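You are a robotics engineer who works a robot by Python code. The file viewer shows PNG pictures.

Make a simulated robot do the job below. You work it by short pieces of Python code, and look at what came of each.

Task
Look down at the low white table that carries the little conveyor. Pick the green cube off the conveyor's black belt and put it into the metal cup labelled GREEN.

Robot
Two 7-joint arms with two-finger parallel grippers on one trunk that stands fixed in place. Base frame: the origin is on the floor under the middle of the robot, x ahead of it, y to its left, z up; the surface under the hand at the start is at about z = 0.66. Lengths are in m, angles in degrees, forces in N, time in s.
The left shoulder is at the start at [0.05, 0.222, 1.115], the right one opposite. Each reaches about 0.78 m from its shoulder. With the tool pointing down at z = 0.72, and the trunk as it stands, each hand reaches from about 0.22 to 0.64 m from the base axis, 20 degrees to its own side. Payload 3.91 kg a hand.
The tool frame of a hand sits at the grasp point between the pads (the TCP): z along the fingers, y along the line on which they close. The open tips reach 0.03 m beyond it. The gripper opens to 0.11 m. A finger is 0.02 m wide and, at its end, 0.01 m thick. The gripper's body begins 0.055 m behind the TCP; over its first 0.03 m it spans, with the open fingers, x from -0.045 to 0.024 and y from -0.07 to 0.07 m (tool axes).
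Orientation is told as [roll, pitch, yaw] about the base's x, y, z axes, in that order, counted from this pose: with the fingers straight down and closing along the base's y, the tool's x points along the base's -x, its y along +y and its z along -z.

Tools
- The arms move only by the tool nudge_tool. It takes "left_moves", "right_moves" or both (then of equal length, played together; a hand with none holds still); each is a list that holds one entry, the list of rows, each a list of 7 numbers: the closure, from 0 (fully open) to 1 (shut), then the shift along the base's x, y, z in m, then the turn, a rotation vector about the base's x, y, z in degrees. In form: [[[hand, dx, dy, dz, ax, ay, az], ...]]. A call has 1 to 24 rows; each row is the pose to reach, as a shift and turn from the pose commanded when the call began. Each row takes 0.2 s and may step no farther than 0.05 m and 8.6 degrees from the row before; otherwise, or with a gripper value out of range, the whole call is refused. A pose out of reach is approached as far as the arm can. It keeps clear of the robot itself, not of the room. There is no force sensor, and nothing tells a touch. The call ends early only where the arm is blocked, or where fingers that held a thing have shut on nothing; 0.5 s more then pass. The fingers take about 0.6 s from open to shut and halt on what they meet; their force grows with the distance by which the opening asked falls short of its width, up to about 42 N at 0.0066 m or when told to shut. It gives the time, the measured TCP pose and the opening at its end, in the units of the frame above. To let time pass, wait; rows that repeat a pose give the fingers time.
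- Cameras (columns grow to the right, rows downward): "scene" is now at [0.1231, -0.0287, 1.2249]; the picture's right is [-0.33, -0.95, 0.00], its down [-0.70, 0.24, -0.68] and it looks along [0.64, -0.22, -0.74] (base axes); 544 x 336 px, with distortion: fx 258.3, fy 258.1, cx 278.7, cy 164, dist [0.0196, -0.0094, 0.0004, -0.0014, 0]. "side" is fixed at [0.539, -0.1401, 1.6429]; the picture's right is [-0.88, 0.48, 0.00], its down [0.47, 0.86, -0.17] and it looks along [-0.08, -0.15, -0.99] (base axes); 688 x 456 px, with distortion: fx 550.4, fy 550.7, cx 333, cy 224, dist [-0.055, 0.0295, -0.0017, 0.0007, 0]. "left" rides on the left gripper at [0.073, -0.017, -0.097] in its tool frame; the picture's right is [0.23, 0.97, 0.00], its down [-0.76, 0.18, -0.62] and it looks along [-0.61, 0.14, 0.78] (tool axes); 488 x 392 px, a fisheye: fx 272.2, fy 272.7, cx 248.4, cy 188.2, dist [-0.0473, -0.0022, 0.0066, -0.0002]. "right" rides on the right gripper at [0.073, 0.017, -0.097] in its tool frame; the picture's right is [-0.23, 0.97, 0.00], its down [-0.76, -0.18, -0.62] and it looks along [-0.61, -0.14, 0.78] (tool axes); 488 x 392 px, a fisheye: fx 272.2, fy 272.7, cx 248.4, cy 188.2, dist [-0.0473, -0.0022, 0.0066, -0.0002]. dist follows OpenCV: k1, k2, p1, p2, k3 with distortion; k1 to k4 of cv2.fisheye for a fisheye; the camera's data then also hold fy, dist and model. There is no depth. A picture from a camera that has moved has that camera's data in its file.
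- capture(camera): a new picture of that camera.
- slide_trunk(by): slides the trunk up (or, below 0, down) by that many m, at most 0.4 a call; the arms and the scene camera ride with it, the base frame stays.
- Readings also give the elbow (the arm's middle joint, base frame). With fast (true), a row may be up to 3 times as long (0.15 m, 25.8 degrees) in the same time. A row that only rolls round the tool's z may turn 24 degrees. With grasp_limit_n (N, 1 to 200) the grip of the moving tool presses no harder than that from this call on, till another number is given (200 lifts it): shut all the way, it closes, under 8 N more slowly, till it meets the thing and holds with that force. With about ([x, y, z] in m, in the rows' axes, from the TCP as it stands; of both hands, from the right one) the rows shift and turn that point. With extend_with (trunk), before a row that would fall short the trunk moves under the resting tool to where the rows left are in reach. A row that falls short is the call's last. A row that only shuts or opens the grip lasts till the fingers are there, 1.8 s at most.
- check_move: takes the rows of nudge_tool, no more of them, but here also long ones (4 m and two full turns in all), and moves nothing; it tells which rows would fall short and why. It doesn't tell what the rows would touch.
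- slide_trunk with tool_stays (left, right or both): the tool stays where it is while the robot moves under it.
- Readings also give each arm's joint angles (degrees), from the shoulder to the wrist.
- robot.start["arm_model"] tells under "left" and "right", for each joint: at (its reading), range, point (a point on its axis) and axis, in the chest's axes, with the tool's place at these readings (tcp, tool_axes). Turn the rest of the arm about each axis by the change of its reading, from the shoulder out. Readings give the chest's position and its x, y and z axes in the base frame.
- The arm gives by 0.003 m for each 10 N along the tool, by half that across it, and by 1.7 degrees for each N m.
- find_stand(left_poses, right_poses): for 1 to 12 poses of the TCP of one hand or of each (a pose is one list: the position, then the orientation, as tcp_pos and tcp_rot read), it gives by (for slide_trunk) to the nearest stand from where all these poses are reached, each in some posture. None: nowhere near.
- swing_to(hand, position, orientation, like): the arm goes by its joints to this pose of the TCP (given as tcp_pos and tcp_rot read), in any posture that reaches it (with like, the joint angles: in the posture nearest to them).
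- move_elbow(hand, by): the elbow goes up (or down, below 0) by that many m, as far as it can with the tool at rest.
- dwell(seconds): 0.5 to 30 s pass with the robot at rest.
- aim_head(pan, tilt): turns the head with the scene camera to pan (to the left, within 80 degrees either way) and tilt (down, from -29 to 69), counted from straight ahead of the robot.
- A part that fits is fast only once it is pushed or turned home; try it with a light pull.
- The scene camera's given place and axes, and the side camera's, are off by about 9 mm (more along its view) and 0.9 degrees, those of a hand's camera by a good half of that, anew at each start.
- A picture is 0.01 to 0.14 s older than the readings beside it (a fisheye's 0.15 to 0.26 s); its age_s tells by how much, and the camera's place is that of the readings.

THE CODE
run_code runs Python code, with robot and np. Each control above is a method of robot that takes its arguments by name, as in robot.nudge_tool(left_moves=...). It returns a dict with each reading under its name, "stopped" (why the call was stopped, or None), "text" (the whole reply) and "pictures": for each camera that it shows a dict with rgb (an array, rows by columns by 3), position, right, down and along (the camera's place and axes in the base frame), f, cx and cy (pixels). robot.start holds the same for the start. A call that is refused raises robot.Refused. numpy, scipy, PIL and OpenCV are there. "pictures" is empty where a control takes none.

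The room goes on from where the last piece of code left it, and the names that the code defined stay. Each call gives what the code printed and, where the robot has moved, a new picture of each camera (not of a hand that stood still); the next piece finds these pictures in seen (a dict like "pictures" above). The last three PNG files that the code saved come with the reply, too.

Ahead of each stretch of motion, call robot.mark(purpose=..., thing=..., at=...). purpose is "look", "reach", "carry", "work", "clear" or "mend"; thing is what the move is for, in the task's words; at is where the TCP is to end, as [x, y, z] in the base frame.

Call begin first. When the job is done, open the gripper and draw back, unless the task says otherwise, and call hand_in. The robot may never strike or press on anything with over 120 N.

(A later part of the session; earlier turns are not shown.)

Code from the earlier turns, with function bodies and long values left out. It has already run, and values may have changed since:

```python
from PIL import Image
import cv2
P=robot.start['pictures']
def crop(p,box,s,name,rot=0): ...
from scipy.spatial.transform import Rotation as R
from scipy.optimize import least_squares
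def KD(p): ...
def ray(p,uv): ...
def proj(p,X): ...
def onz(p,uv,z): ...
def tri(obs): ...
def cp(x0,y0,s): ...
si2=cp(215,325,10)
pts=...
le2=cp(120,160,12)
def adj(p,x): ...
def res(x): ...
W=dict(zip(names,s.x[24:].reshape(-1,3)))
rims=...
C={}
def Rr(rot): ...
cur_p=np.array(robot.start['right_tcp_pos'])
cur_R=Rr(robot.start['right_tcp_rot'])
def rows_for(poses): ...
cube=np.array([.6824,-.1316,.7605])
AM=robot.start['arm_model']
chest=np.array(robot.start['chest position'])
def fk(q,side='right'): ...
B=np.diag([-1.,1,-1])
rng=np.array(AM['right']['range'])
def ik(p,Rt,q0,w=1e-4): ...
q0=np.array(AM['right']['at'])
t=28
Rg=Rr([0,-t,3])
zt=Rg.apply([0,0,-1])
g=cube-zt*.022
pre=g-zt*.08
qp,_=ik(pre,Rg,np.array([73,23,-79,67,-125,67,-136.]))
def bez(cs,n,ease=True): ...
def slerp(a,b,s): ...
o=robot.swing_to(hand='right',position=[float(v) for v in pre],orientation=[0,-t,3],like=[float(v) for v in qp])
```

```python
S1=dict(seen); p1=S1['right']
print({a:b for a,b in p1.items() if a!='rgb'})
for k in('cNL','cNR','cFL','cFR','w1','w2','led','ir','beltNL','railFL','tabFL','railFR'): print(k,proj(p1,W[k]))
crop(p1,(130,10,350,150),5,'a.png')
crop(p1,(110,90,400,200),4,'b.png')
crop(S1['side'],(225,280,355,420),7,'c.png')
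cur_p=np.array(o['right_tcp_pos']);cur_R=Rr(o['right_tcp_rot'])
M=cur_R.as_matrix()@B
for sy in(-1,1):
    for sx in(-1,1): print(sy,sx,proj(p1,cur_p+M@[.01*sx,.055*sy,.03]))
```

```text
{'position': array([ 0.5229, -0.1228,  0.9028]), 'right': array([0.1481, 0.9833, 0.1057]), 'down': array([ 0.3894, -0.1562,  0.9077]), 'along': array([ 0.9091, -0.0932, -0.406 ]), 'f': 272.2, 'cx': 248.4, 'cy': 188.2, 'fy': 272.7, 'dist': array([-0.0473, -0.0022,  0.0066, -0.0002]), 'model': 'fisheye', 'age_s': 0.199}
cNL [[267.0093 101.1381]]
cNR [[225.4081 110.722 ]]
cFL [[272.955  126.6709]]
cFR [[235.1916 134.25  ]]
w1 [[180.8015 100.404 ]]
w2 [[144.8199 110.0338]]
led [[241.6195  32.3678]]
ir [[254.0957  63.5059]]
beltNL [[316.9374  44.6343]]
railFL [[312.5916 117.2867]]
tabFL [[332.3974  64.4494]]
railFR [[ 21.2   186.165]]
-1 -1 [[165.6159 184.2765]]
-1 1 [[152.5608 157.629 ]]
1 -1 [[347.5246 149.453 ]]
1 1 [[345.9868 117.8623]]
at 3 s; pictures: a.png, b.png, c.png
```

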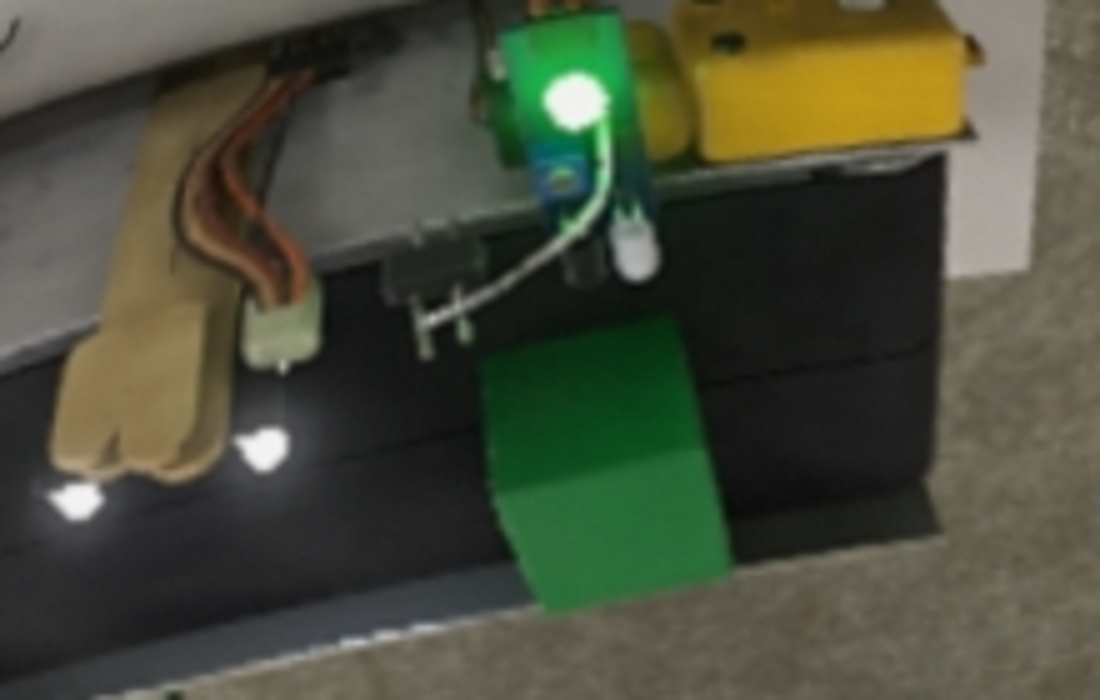

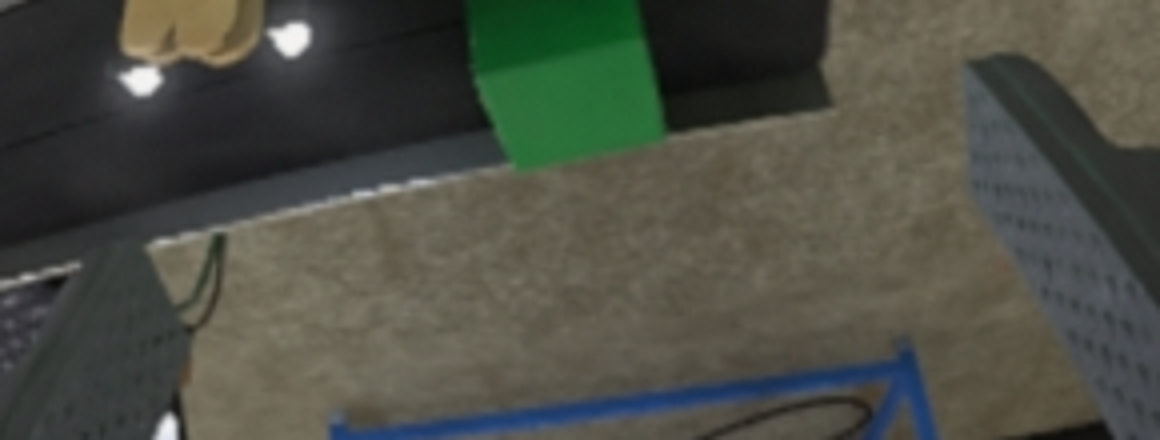

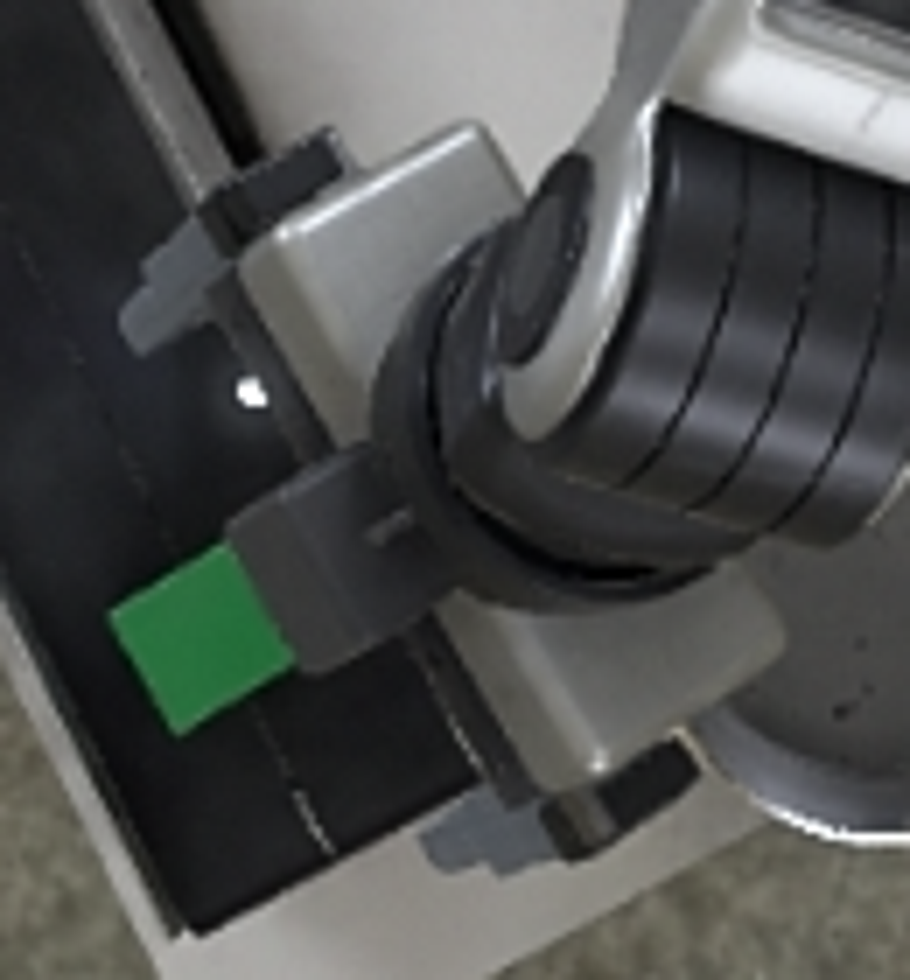

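```python
crop(P['left'],(90,95,380,205),4,'a.png')
r1=cp(130,10,5); rf=cp(110,90,4); s3=cp(225,280,7)
for k,uv in dict(cNL=(705,447),cNR=(494,494),cFL=(734,571),cFR=(546,613),w1=(264,449),w2=(78,500),led=(575,101),ir=(634,250),beltNL=(945,152),railFL=(942,533),tabFL=(1031,270)).items(): pts[k]['r1']=r1(*uv)
pts['bNL']=dict(r1=r1(675,315),left=le2(685,375),side=si2(541,475))
pts['bNR']=dict(r1=r1(480,358),left=le2(505,360),side=si2(443,312))
PP=dict(P); PP['r1']=p1
names=list(pts)
X0=np.concatenate([tri([(PP[c],np.array(uv)) for c,uv in pts[k].items()])[0] for k in names])
def adjc(p,x):
    A=np.stack([p['right'],p['down'],p['along']],1); return adj(p,np.r_[A@x[:3],A@x[3:6]])
idx=dict(scene=0,side=1,left=2,right=3,r1=3)
tips={(1,1):rf(965,62),(1,-1):rf(969,195),(-1,1):rf(146,242),(-1,-1):rf(191,338)}
def res(x):
    Q={c:adjc(PP[c],x[6*i:6*i+6]) for c,i in idx.items()}
    r=[]
    for i in range(4):
        s=1 if i<2 else .55
        r+=list(x[6*i:6*i+3]/(np.array([.005,.005,.009])*s))+list(x[6*i+3:6*i+6]/(np.radians(.52)*s))
    X=x[24:].reshape(-1,3)
    for k,Xk in zip(names,X):
        for c,uv in pts[k].items(): r+=list((proj(Q[c],Xk)[0]-uv)/.5)
    zs=np.array([X[names.index(k)][2] for k in('dot1','dot2','dot3','tabFL','tabNR','tabFR')])
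    r+=list((zs-zs.mean())/.001); r.append((zs.mean()-.66)/.005)
    for (sy,sx),uv in tips.items(): r+=list((proj(Q['r1'],cur_p+M@[.01*sx,.0549*sy,.03])[0]-uv)/wt)
    return np.array(r)
for wt in(100,1.5):
    s=least_squares(res,np.concatenate([np.zeros(24),X0]),loss='soft_l1')
    print(wt,s.cost,s.x[:24].reshape(4,6),s.fun[-8:]*wt)
    Q={c:adjc(PP[c],s.x[6*i:6*i+6]) for c,i in idx.items()}
    W=dict(zip(names,s.x[24:].reshape(-1,3)))
    for k in ('cNL','cNR','cFL','cFR','bNL','bNR','beltNL','w1','ir','railFL','dot1'): print(k,W[k])
    print('side tips',[ (proj(Q['side'],cur_p+M@[-.01,.06*sy,.03])[0]+.5-[225,280])*7 for sy in(-1,1)])
    o_=rims['G']
    f=lambda x:[np.linalg.norm(onz(Q[c],uv,x[2])[:2]-x[:2])-x[3] for c in o_ for uv in o_[c]]
    C['G']=least_squares(f,C['G']).x; print(C['G'])
```

```text
100 23.569902354780314 [[ 0.0046 -0.0009  0.0024  0.0076 -0.005  -0.0001]
 [ 0.0021 -0.0013  0.0051  0.0012 -0.0007 -0.0058]
 [ 0.0064  0.001  -0.0069 -0.0027  0.0021 -0.0007]
 [-0.0014  0.      0.0006 -0.0004 -0.0027 -0.0008]] [-1.6062 12.5656 -1.2478 10.9599  9.1473  7.0373 10.9124  9.8582]
cNL [ 0.6636 -0.1169  0.7765]
cNR [ 0.6653 -0.1468  0.7769]
cFL [ 0.6935 -0.115   0.7765]
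cFR [ 0.6952 -0.1451  0.7772]
bNL [ 0.6636 -0.1171  0.748 ]
bNR [ 0.6658 -0.1472  0.7477]
beltNL [ 0.6426 -0.0736  0.742 ]
w1 [ 0.6439 -0.1729  0.7793]
ir [ 0.6408 -0.1215  0.7589]
railFL [ 0.7178 -0.0757  0.7565]
dot1 [ 0.4946 -0.297   0.6582]
side tips [array([108.1163, 351.8708]), array([404.0578, 863.4556])]
[ 0.5428 -0.4608  0.7748  0.0509]
1.5 31.98929577634801 [[ 0.003  -0.0033  0.0074  0.014  -0.0088  0.0012]
 [-0.0002 -0.0009  0.002  -0.0043 -0.0074 -0.004 ]
 [ 0.0054  0.0054 -0.0027 -0.0104  0.0025 -0.0021]
 [ 0.0009  0.0035  0.009  -0.0062 -0.0013  0.0001]] [-0.8946  0.1323 -0.207   0.7685  0.2105 -2.1349  2.839   2.2759]
cNL [ 0.6742 -0.1159  0.7768]
cNR [ 0.6759 -0.1459  0.7772]
cFL [ 0.7043 -0.1139  0.777 ]
cFR [ 0.7059 -0.1442  0.7777]
bNL [ 0.6745 -0.116   0.7482]
bNR [ 0.6767 -0.1463  0.7479]
beltNL [ 0.6535 -0.0723  0.7419]
w1 [ 0.6544 -0.1721  0.7796]
ir [ 0.6515 -0.1205  0.759 ]
railFL [ 0.7289 -0.0744  0.7569]
dot1 [ 0.5053 -0.2964  0.657 ]
side tips [array([150.1381, 325.9634]), array([445.5514, 833.7897])]
[ 0.5528 -0.4608  0.7743  0.0511]
at 3 s; pictures: a.png
```

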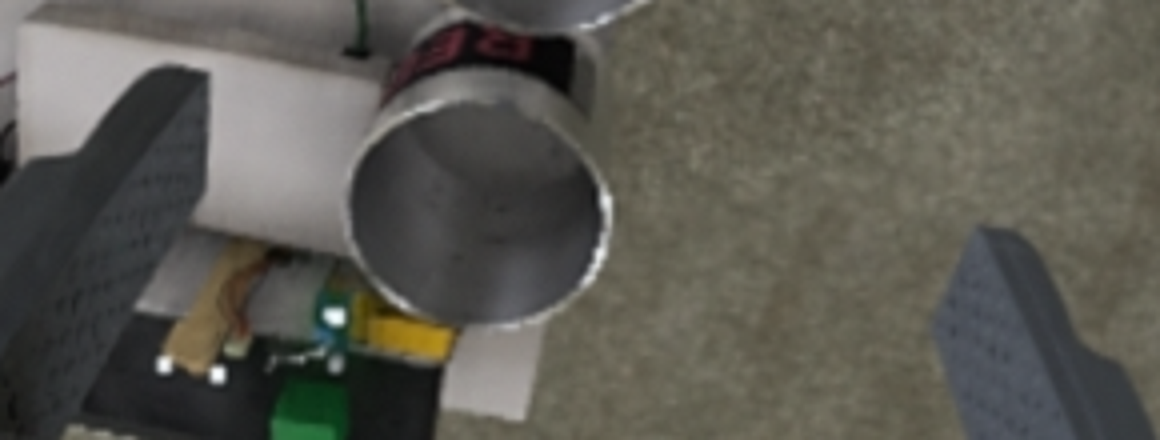

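```python
cur_p=pre.copy(); cur_R=Rg
cube=np.array([.685,-.1305,.762]); g=cube-zt*.023
poses=[(c,pre+(g-pre)*s_,Rg) for c,s_ in[(.3,.08),(.48,.22),(.48,.42),(.48,.62),(.48,.8),(.48,.93),(.48,1),(1,1)]]
robot.mark(purpose='reach',thing='green cube',at=[float(v) for v in g])
o=robot.nudge_tool(right_moves=[rows_for(poses)],grasp_limit_n=20)
print(g,o['text'])
```

```text
[ 0.6742 -0.1311  0.7823] clock: 7.6
left_tcp_pos: [0.4004, -0.0458, 1.032]
left_tcp_rot: [0.0, 0.0, 0.1]
left_grip_width: 0.1098
left_joint angles: [114.2, 5.6, -98.6, 86.3, -65.5, 86.0, -102.0]
left_elbow: [0.3241, 0.2319, 1.2357]
right_tcp_pos: [0.6744, -0.1316, 0.782]
right_tcp_rot: [0.1, -27.9, 3.2]
right_grip_width: 0.0292
right_joint angles: [69.9, 9.7, -80.5, 37.9, -121.3, 53.3, -148.7]
right_elbow: [0.3301, -0.2525, 1.0139]
right joints allow a turn about the tool's z of: [330.0, -20.0]
trunk travel left (down, up): [-0.357, 0.125]
chest position: [0.0001, -0.0007, 1.1146]
chest axes: [[1.0, 0.0, 0.0], [0.0, 1.0, 0.0], [0.0, 0.0, 1.0]]
head pan, tilt: [-19.0, 47.5]
at 8 s; pictures: scene, right, side
```

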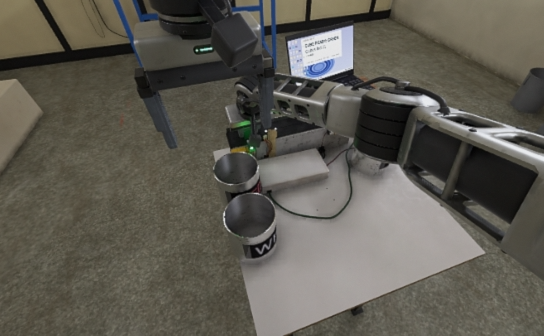

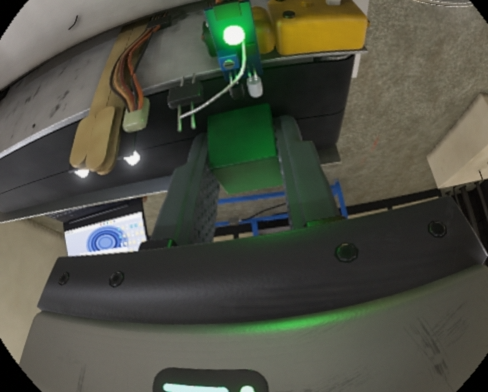

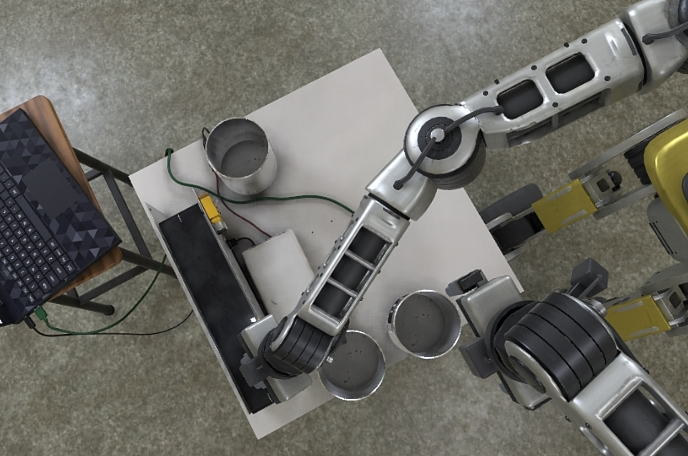

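```python
cur_p=g.copy(); cur_R=Rg
Rc=Rr([0,-10,-25]); zc=Rc.apply([0,0,-1])
cup=np.array([.548,-.461,.7745])
above=cup-zc*.062
ss,X=bez([g,g+[-.012,0,.15],[.565,-.40,.90],above],16)
poses=[(1,x,slerp(Rg,Rc,np.clip((s_-.12)/.85,0,1))) for s_,x in zip(ss,X)]
print(X, np.linalg.norm(np.diff(np.vstack([g,X]),axis=0),axis=1).max())
chk=robot.check_move(right_moves=[rows_for(poses+[(1,cup+zc*.038,Rc)])])['text']; print(chk)
if 'every row' in chk:
    robot.mark(purpose='carry',thing='green cube',at=[float(v) for v in cup+zc*.038])
    o=robot.nudge_tool(right_moves=[rows_for(poses)]); print(o['text'])
```

```text
[[ 0.6726 -0.1321  0.7976]
 [ 0.6694 -0.1365  0.8165]
 [ 0.664  -0.1468  0.8368]
 [ 0.6561 -0.1638  0.8554]
 [ 0.6463 -0.1866  0.8702]
 [ 0.6353 -0.2134  0.8805]
 [ 0.6236 -0.2425  0.8867]
 [ 0.6117 -0.2727  0.8894]
 [ 0.5998 -0.3031  0.889 ]
 [ 0.5883 -0.3328  0.886 ]
 [ 0.5772 -0.361   0.8809]
 [ 0.567  -0.3872  0.8739]
 [ 0.5577 -0.4104  0.8654]
 [ 0.5496 -0.4302  0.8558]
 [ 0.5431 -0.4457  0.8455]
 [ 0.5382 -0.4565  0.8356]] 0.03260959398778096
every row is in reach
clock: 11.3
left_tcp_pos: [0.4004, -0.0457, 1.032]
left_tcp_rot: [0.0, 0.0, 0.1]
left_grip_width: 0.1098
left_joint angles: [114.2, 5.6, -98.6, 86.3, -65.5, 86.0, -102.0]
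left_elbow: [0.3241, 0.2319, 1.2357]
right_tcp_pos: [0.5386, -0.4563, 0.8337]
right_tcp_rot: [0.1, -9.8, -25.0]
right_grip_width: 0.0291
right_joint angles: [70.3, 56.2, -75.6, 64.3, -104.3, 75.0, -146.7]
right_elbow: [0.2209, -0.4606, 1.0595]
right joints allow a turn about the tool's z of: [320.0, -20.0]
trunk travel left (down, up): [-0.357, 0.125]
chest position: [0.0001, -0.0006, 1.1146]
chest axes: [[1.0, 0.0, 0.0], [0.0, 1.0, -0.0001], [0.0, 0.0001, 1.0]]
head pan, tilt: [-19.0, 47.5]
at 11 s; pictures: scene, right, side
```

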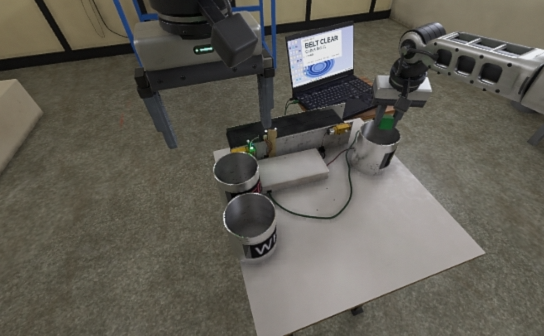

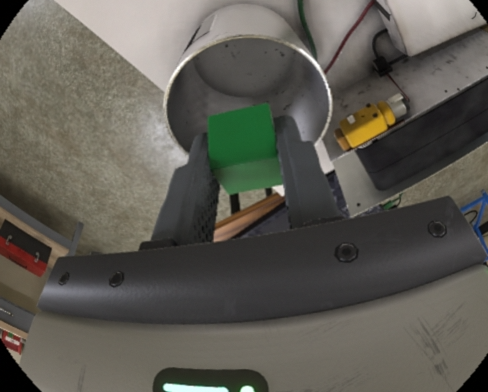

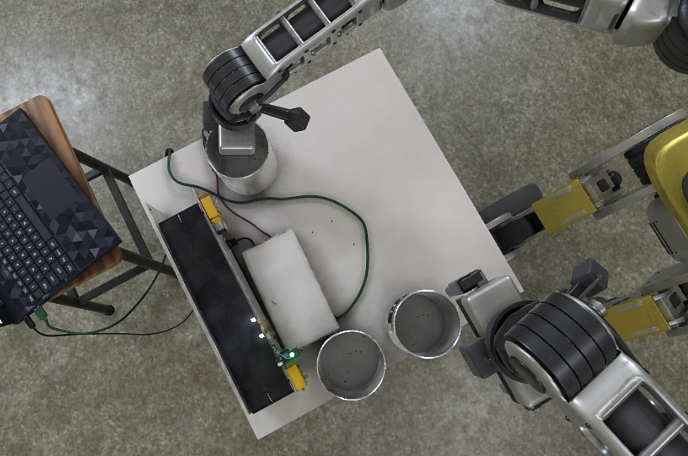

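```python
S2=dict(seen); p2=S2['right']
im=Image.fromarray(p2['rgb']).crop((130,0,370,260)).resize((960,1040),Image.BICUBIC); a=np.array(im)
th=np.linspace(0,2*np.pi,60)
rimuv=[(165,105),(170,80),(187,58),(215,41),(250,35),(285,43),(312,62),(327,85),(331,105),(325,130),(171,133),(186,151)]
for fac,col in((0,(255,0,0)),(.5,(0,255,255)),(1,(255,255,0))):
    q=adjc(p2,s.x[18:24]*fac)
    f=lambda x:[np.linalg.norm(onz(q,uv,x[2])[:2]-x[:2])-.0513 for uv in rimuv]
    r=least_squares(f,cup); print(fac,r.x,np.abs(r.fun).max())
for uv in rimuv: cv2.circle(a,(int((uv[0]+.5-130)*4),int((uv[1]+.5)*4)),3,(255,0,0),-1)
Mc=Rr(o['right_tcp_rot']).as_matrix()@B; pc=np.array(o['right_tcp_pos'])
for zz in(.03,0,-.02,-.04):
    for yy in(-.035,-.03,-.025,.025,.03,.035):
        uv=proj(q,pc+Mc@[.012,yy,zz])[0]; cv2.circle(a,(int((uv[0]+.5-130)*4),int((uv[1]+.5)*4)),3,(255,255,0),-1)
Image.fromarray(a).save('a.png')
crop(S2['scene'],(340,50,450,185),7,'b.png')
```

```text
0 [ 0.5392 -0.4545  0.7779] 0.0009019005788307582
0.5 [ 0.5433 -0.4573  0.7765] 0.0008600182230396256
1 [ 0.5475 -0.46    0.7752] 0.0008178133535562612
at 11 s; pictures: a.png, b.png
```

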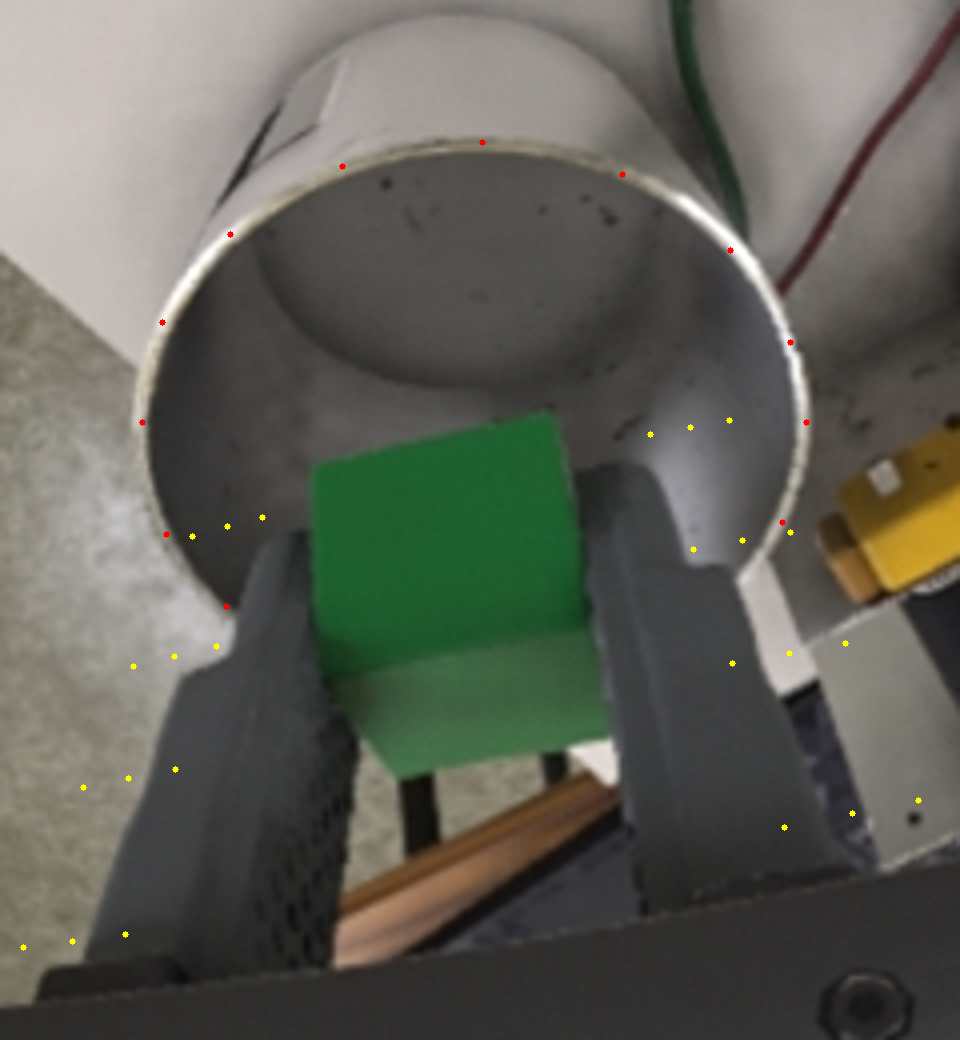

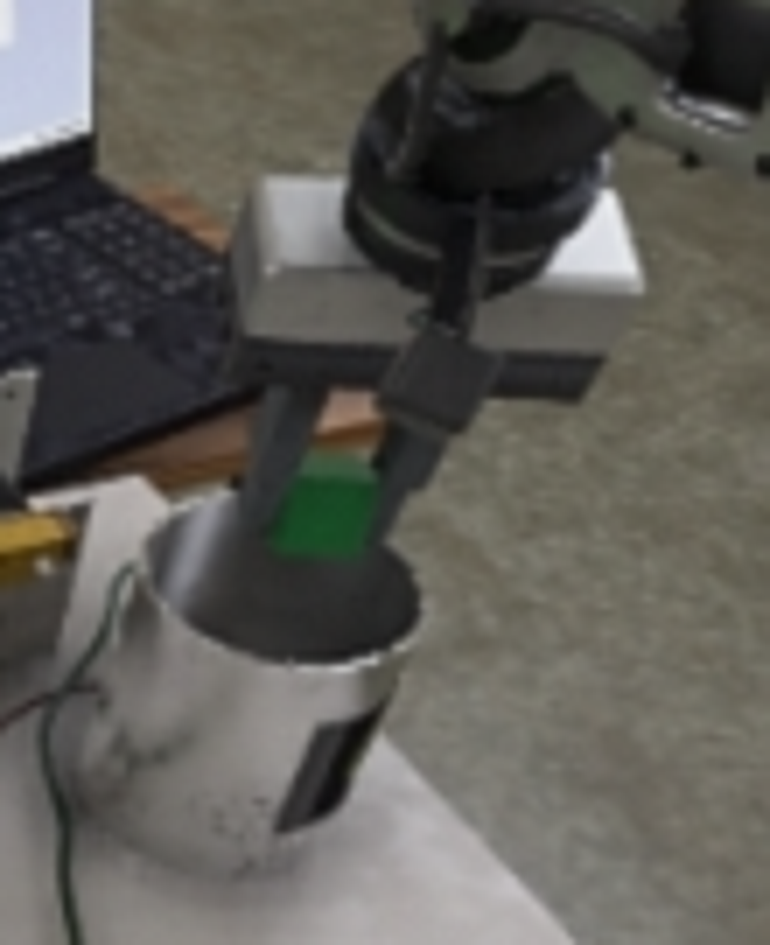

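```python
cur_p=above.copy(); cur_R=Rc
low=np.array([.5487,-.4608,.7385])
poses=[(1,above+(low-above)*s_,Rc) for s_ in(.1,.28,.48,.68,.84,.95,1)]
robot.mark(purpose='carry',thing='green cube',at=[float(v) for v in low])
o=robot.nudge_tool(right_moves=[rows_for(poses)]); print(o['stopped'],o['right_tcp_pos'],o['right_tcp_rot'],o['right_grip_width'])
cur_p=low.copy()
if o['stopped'] is None and np.linalg.norm(np.array(o['right_tcp_pos'])-low)<.005:
    robot.mark(purpose='clear',thing='green cube',at=[float(v) for v in low])
    o=robot.nudge_tool(right_moves=[rows_for([(.59,low,Rc)])]); print(o['text'])
```

```text
None [0.5475, -0.4596, 0.7379] [0.1, -9.8, -25.0] 0.0291
clock: 13.6
left_tcp_pos: [0.4004, -0.0458, 1.032]
left_tcp_rot: [0.0, 0.0, 0.1]
left_grip_width: 0.1098
left_joint angles: [114.2, 5.6, -98.6, 86.3, -65.5, 86.0, -102.0]
left_elbow: [0.3241, 0.2319, 1.2357]
right_tcp_pos: [0.5475, -0.4594, 0.7381]
right_tcp_rot: [0.1, -9.8, -25.0]
right_grip_width: 0.0451
right_joint angles: [62.2, 46.4, -76.6, 46.8, -103.6, 63.0, -153.7]
right_elbow: [0.243, -0.4257, 1.0184]
right joints allow a turn about the tool's z of: [330.0, -20.0]
trunk travel left (down, up): [-0.357, 0.125]
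chest position: [0.0001, -0.0007, 1.1146]
chest axes: [[1.0, 0.0, 0.0], [0.0, 1.0, 0.0], [0.0, 0.0, 1.0]]
head pan, tilt: [-19.0, 47.5]
at 14 s; pictures: scene, right, side
```

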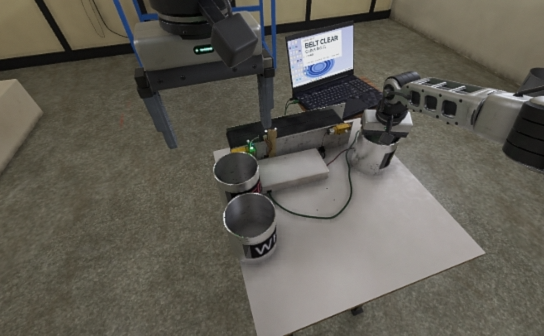

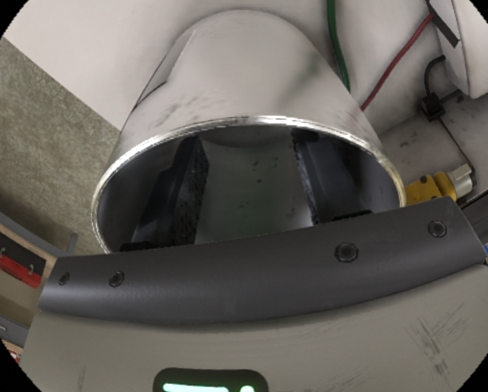

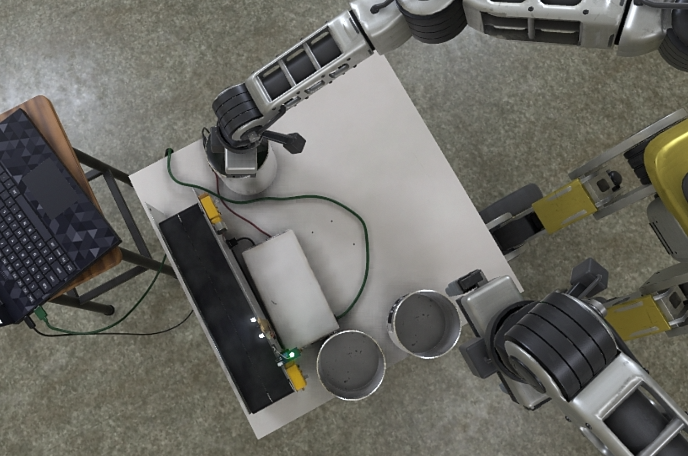

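```python
end=np.array([.518,-.462,.93])
X=[low-zc*d for d in(.012,.035,.063,.092)]+[np.array([.5285,-.4535,.858]),np.array([.524,-.4555,.885]),np.array([.521,-.4585,.907]),np.array([.519,-.461,.922]),end]
G=[.59,.59,.59,.59,.5,.3,.1,0,0]
robot.mark(purpose='clear',thing='metal cup labelled GREEN',at=[float(v) for v in end])
o=robot.nudge_tool(right_moves=[rows_for([(c,x,Rc) for c,x in zip(G,X)])]); print(o['text'])
F={c:robot.capture(camera=c)['pictures'][c] for c in('side','right','scene')}
crop(F['right'],(150,0,370,170),4,'a.png')
a=np.hstack([P['side']['rgb'][90:450,120:480],F['side']['rgb'][90:450,120:480]])
Image.fromarray(a).resize((1440,720),Image.BICUBIC).save('b.png')
```

```text
clock: 16.0
left_tcp_pos: [0.4004, -0.0458, 1.032]
left_tcp_rot: [0.0, 0.0, 0.1]
left_grip_width: 0.1098
left_joint angles: [114.2, 5.6, -98.6, 86.3, -65.5, 86.0, -102.0]
left_elbow: [0.3241, 0.2319, 1.2357]
right_tcp_pos: [0.5186, -0.4627, 0.9298]
right_tcp_rot: [0.0, -10.0, -24.9]
right_grip_width: 0.1098
right_joint angles: [78.5, 62.6, -72.1, 73.7, -103.0, 87.5, -145.3]
right_elbow: [0.2017, -0.4766, 1.093]
right joints allow a turn about the tool's z of: [320.0, -20.0]
trunk travel left (down, up): [-0.357, 0.125]
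chest position: [0.0001, -0.0007, 1.1146]
chest axes: [[1.0, 0.0, -0.0001], [0.0, 1.0, 0.0], [0.0001, 0.0, 1.0]]
head pan, tilt: [-19.0, 47.5]
at 16 s; pictures: scene, right, side, a.png, b.png
```

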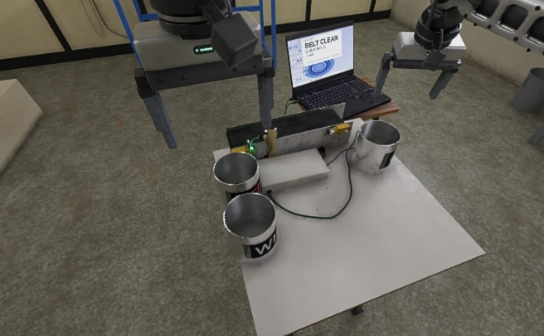

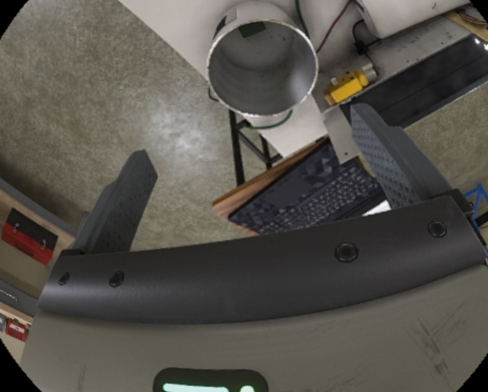

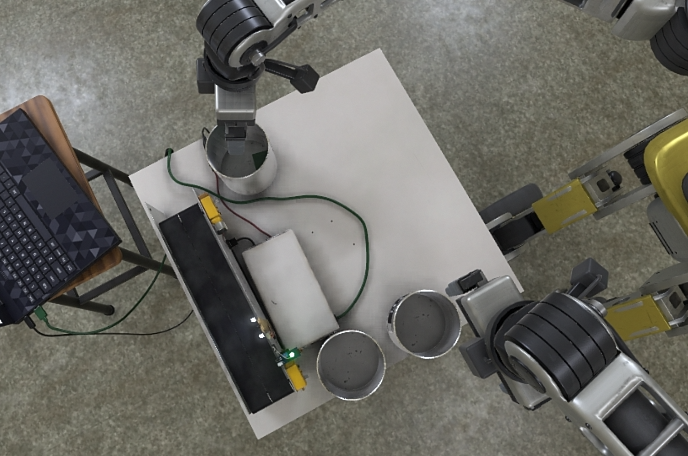

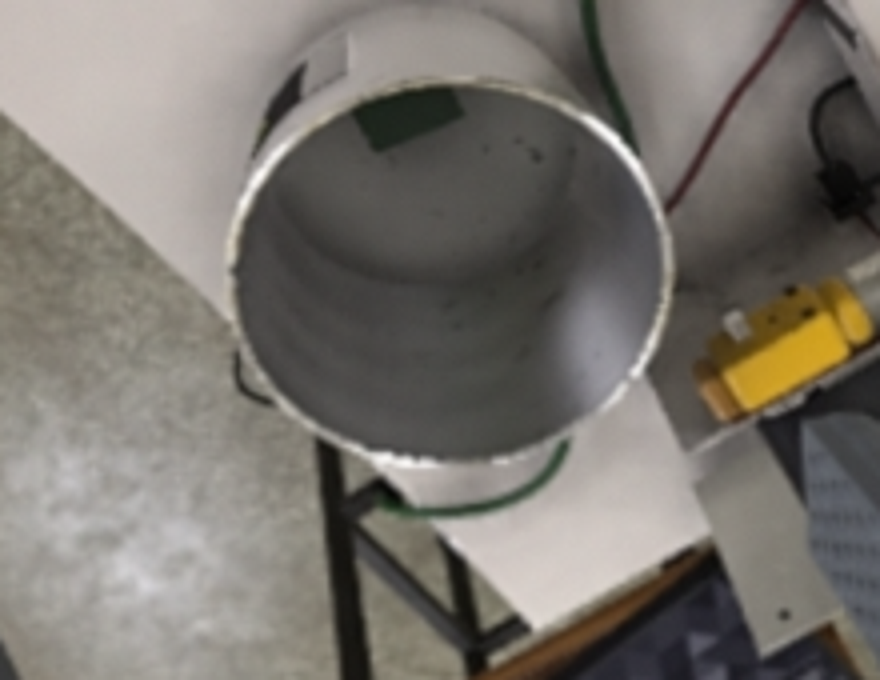

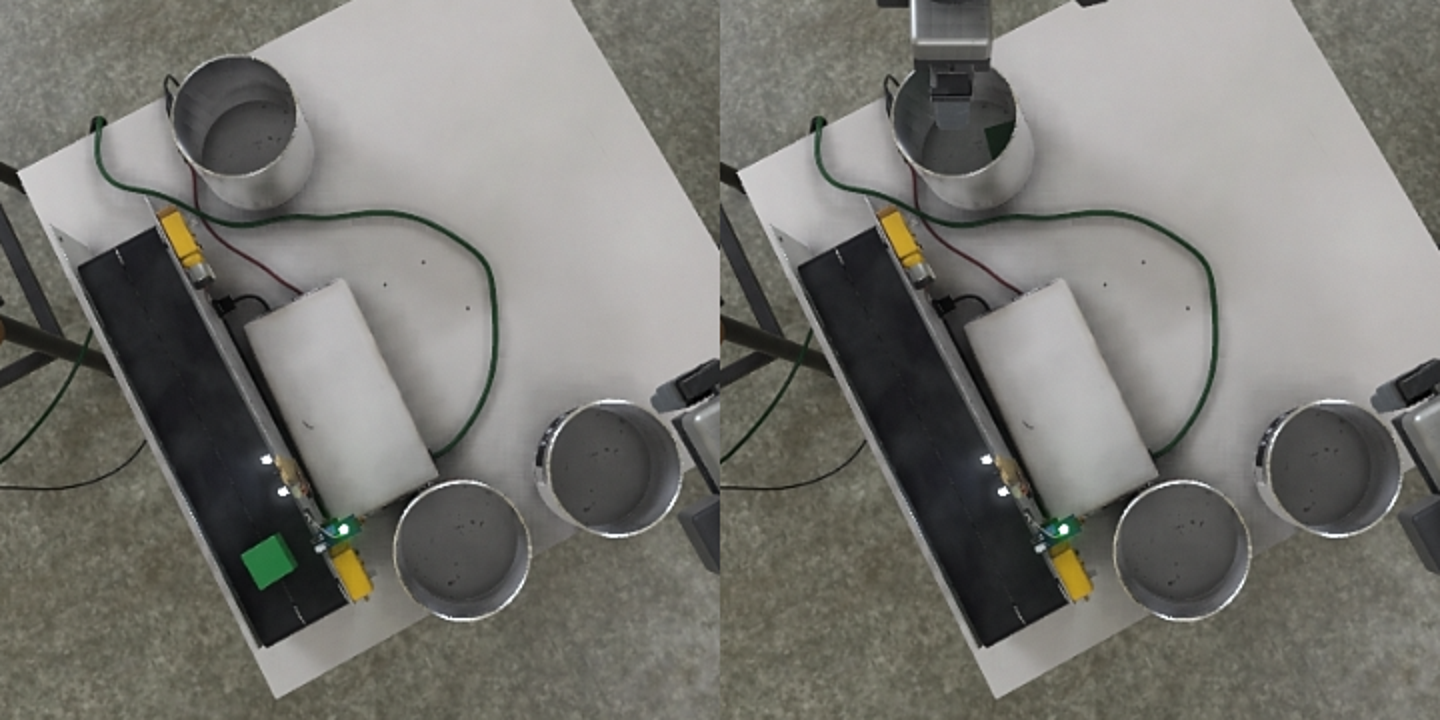

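Request:
hand_in()

```text
Handed in.
```

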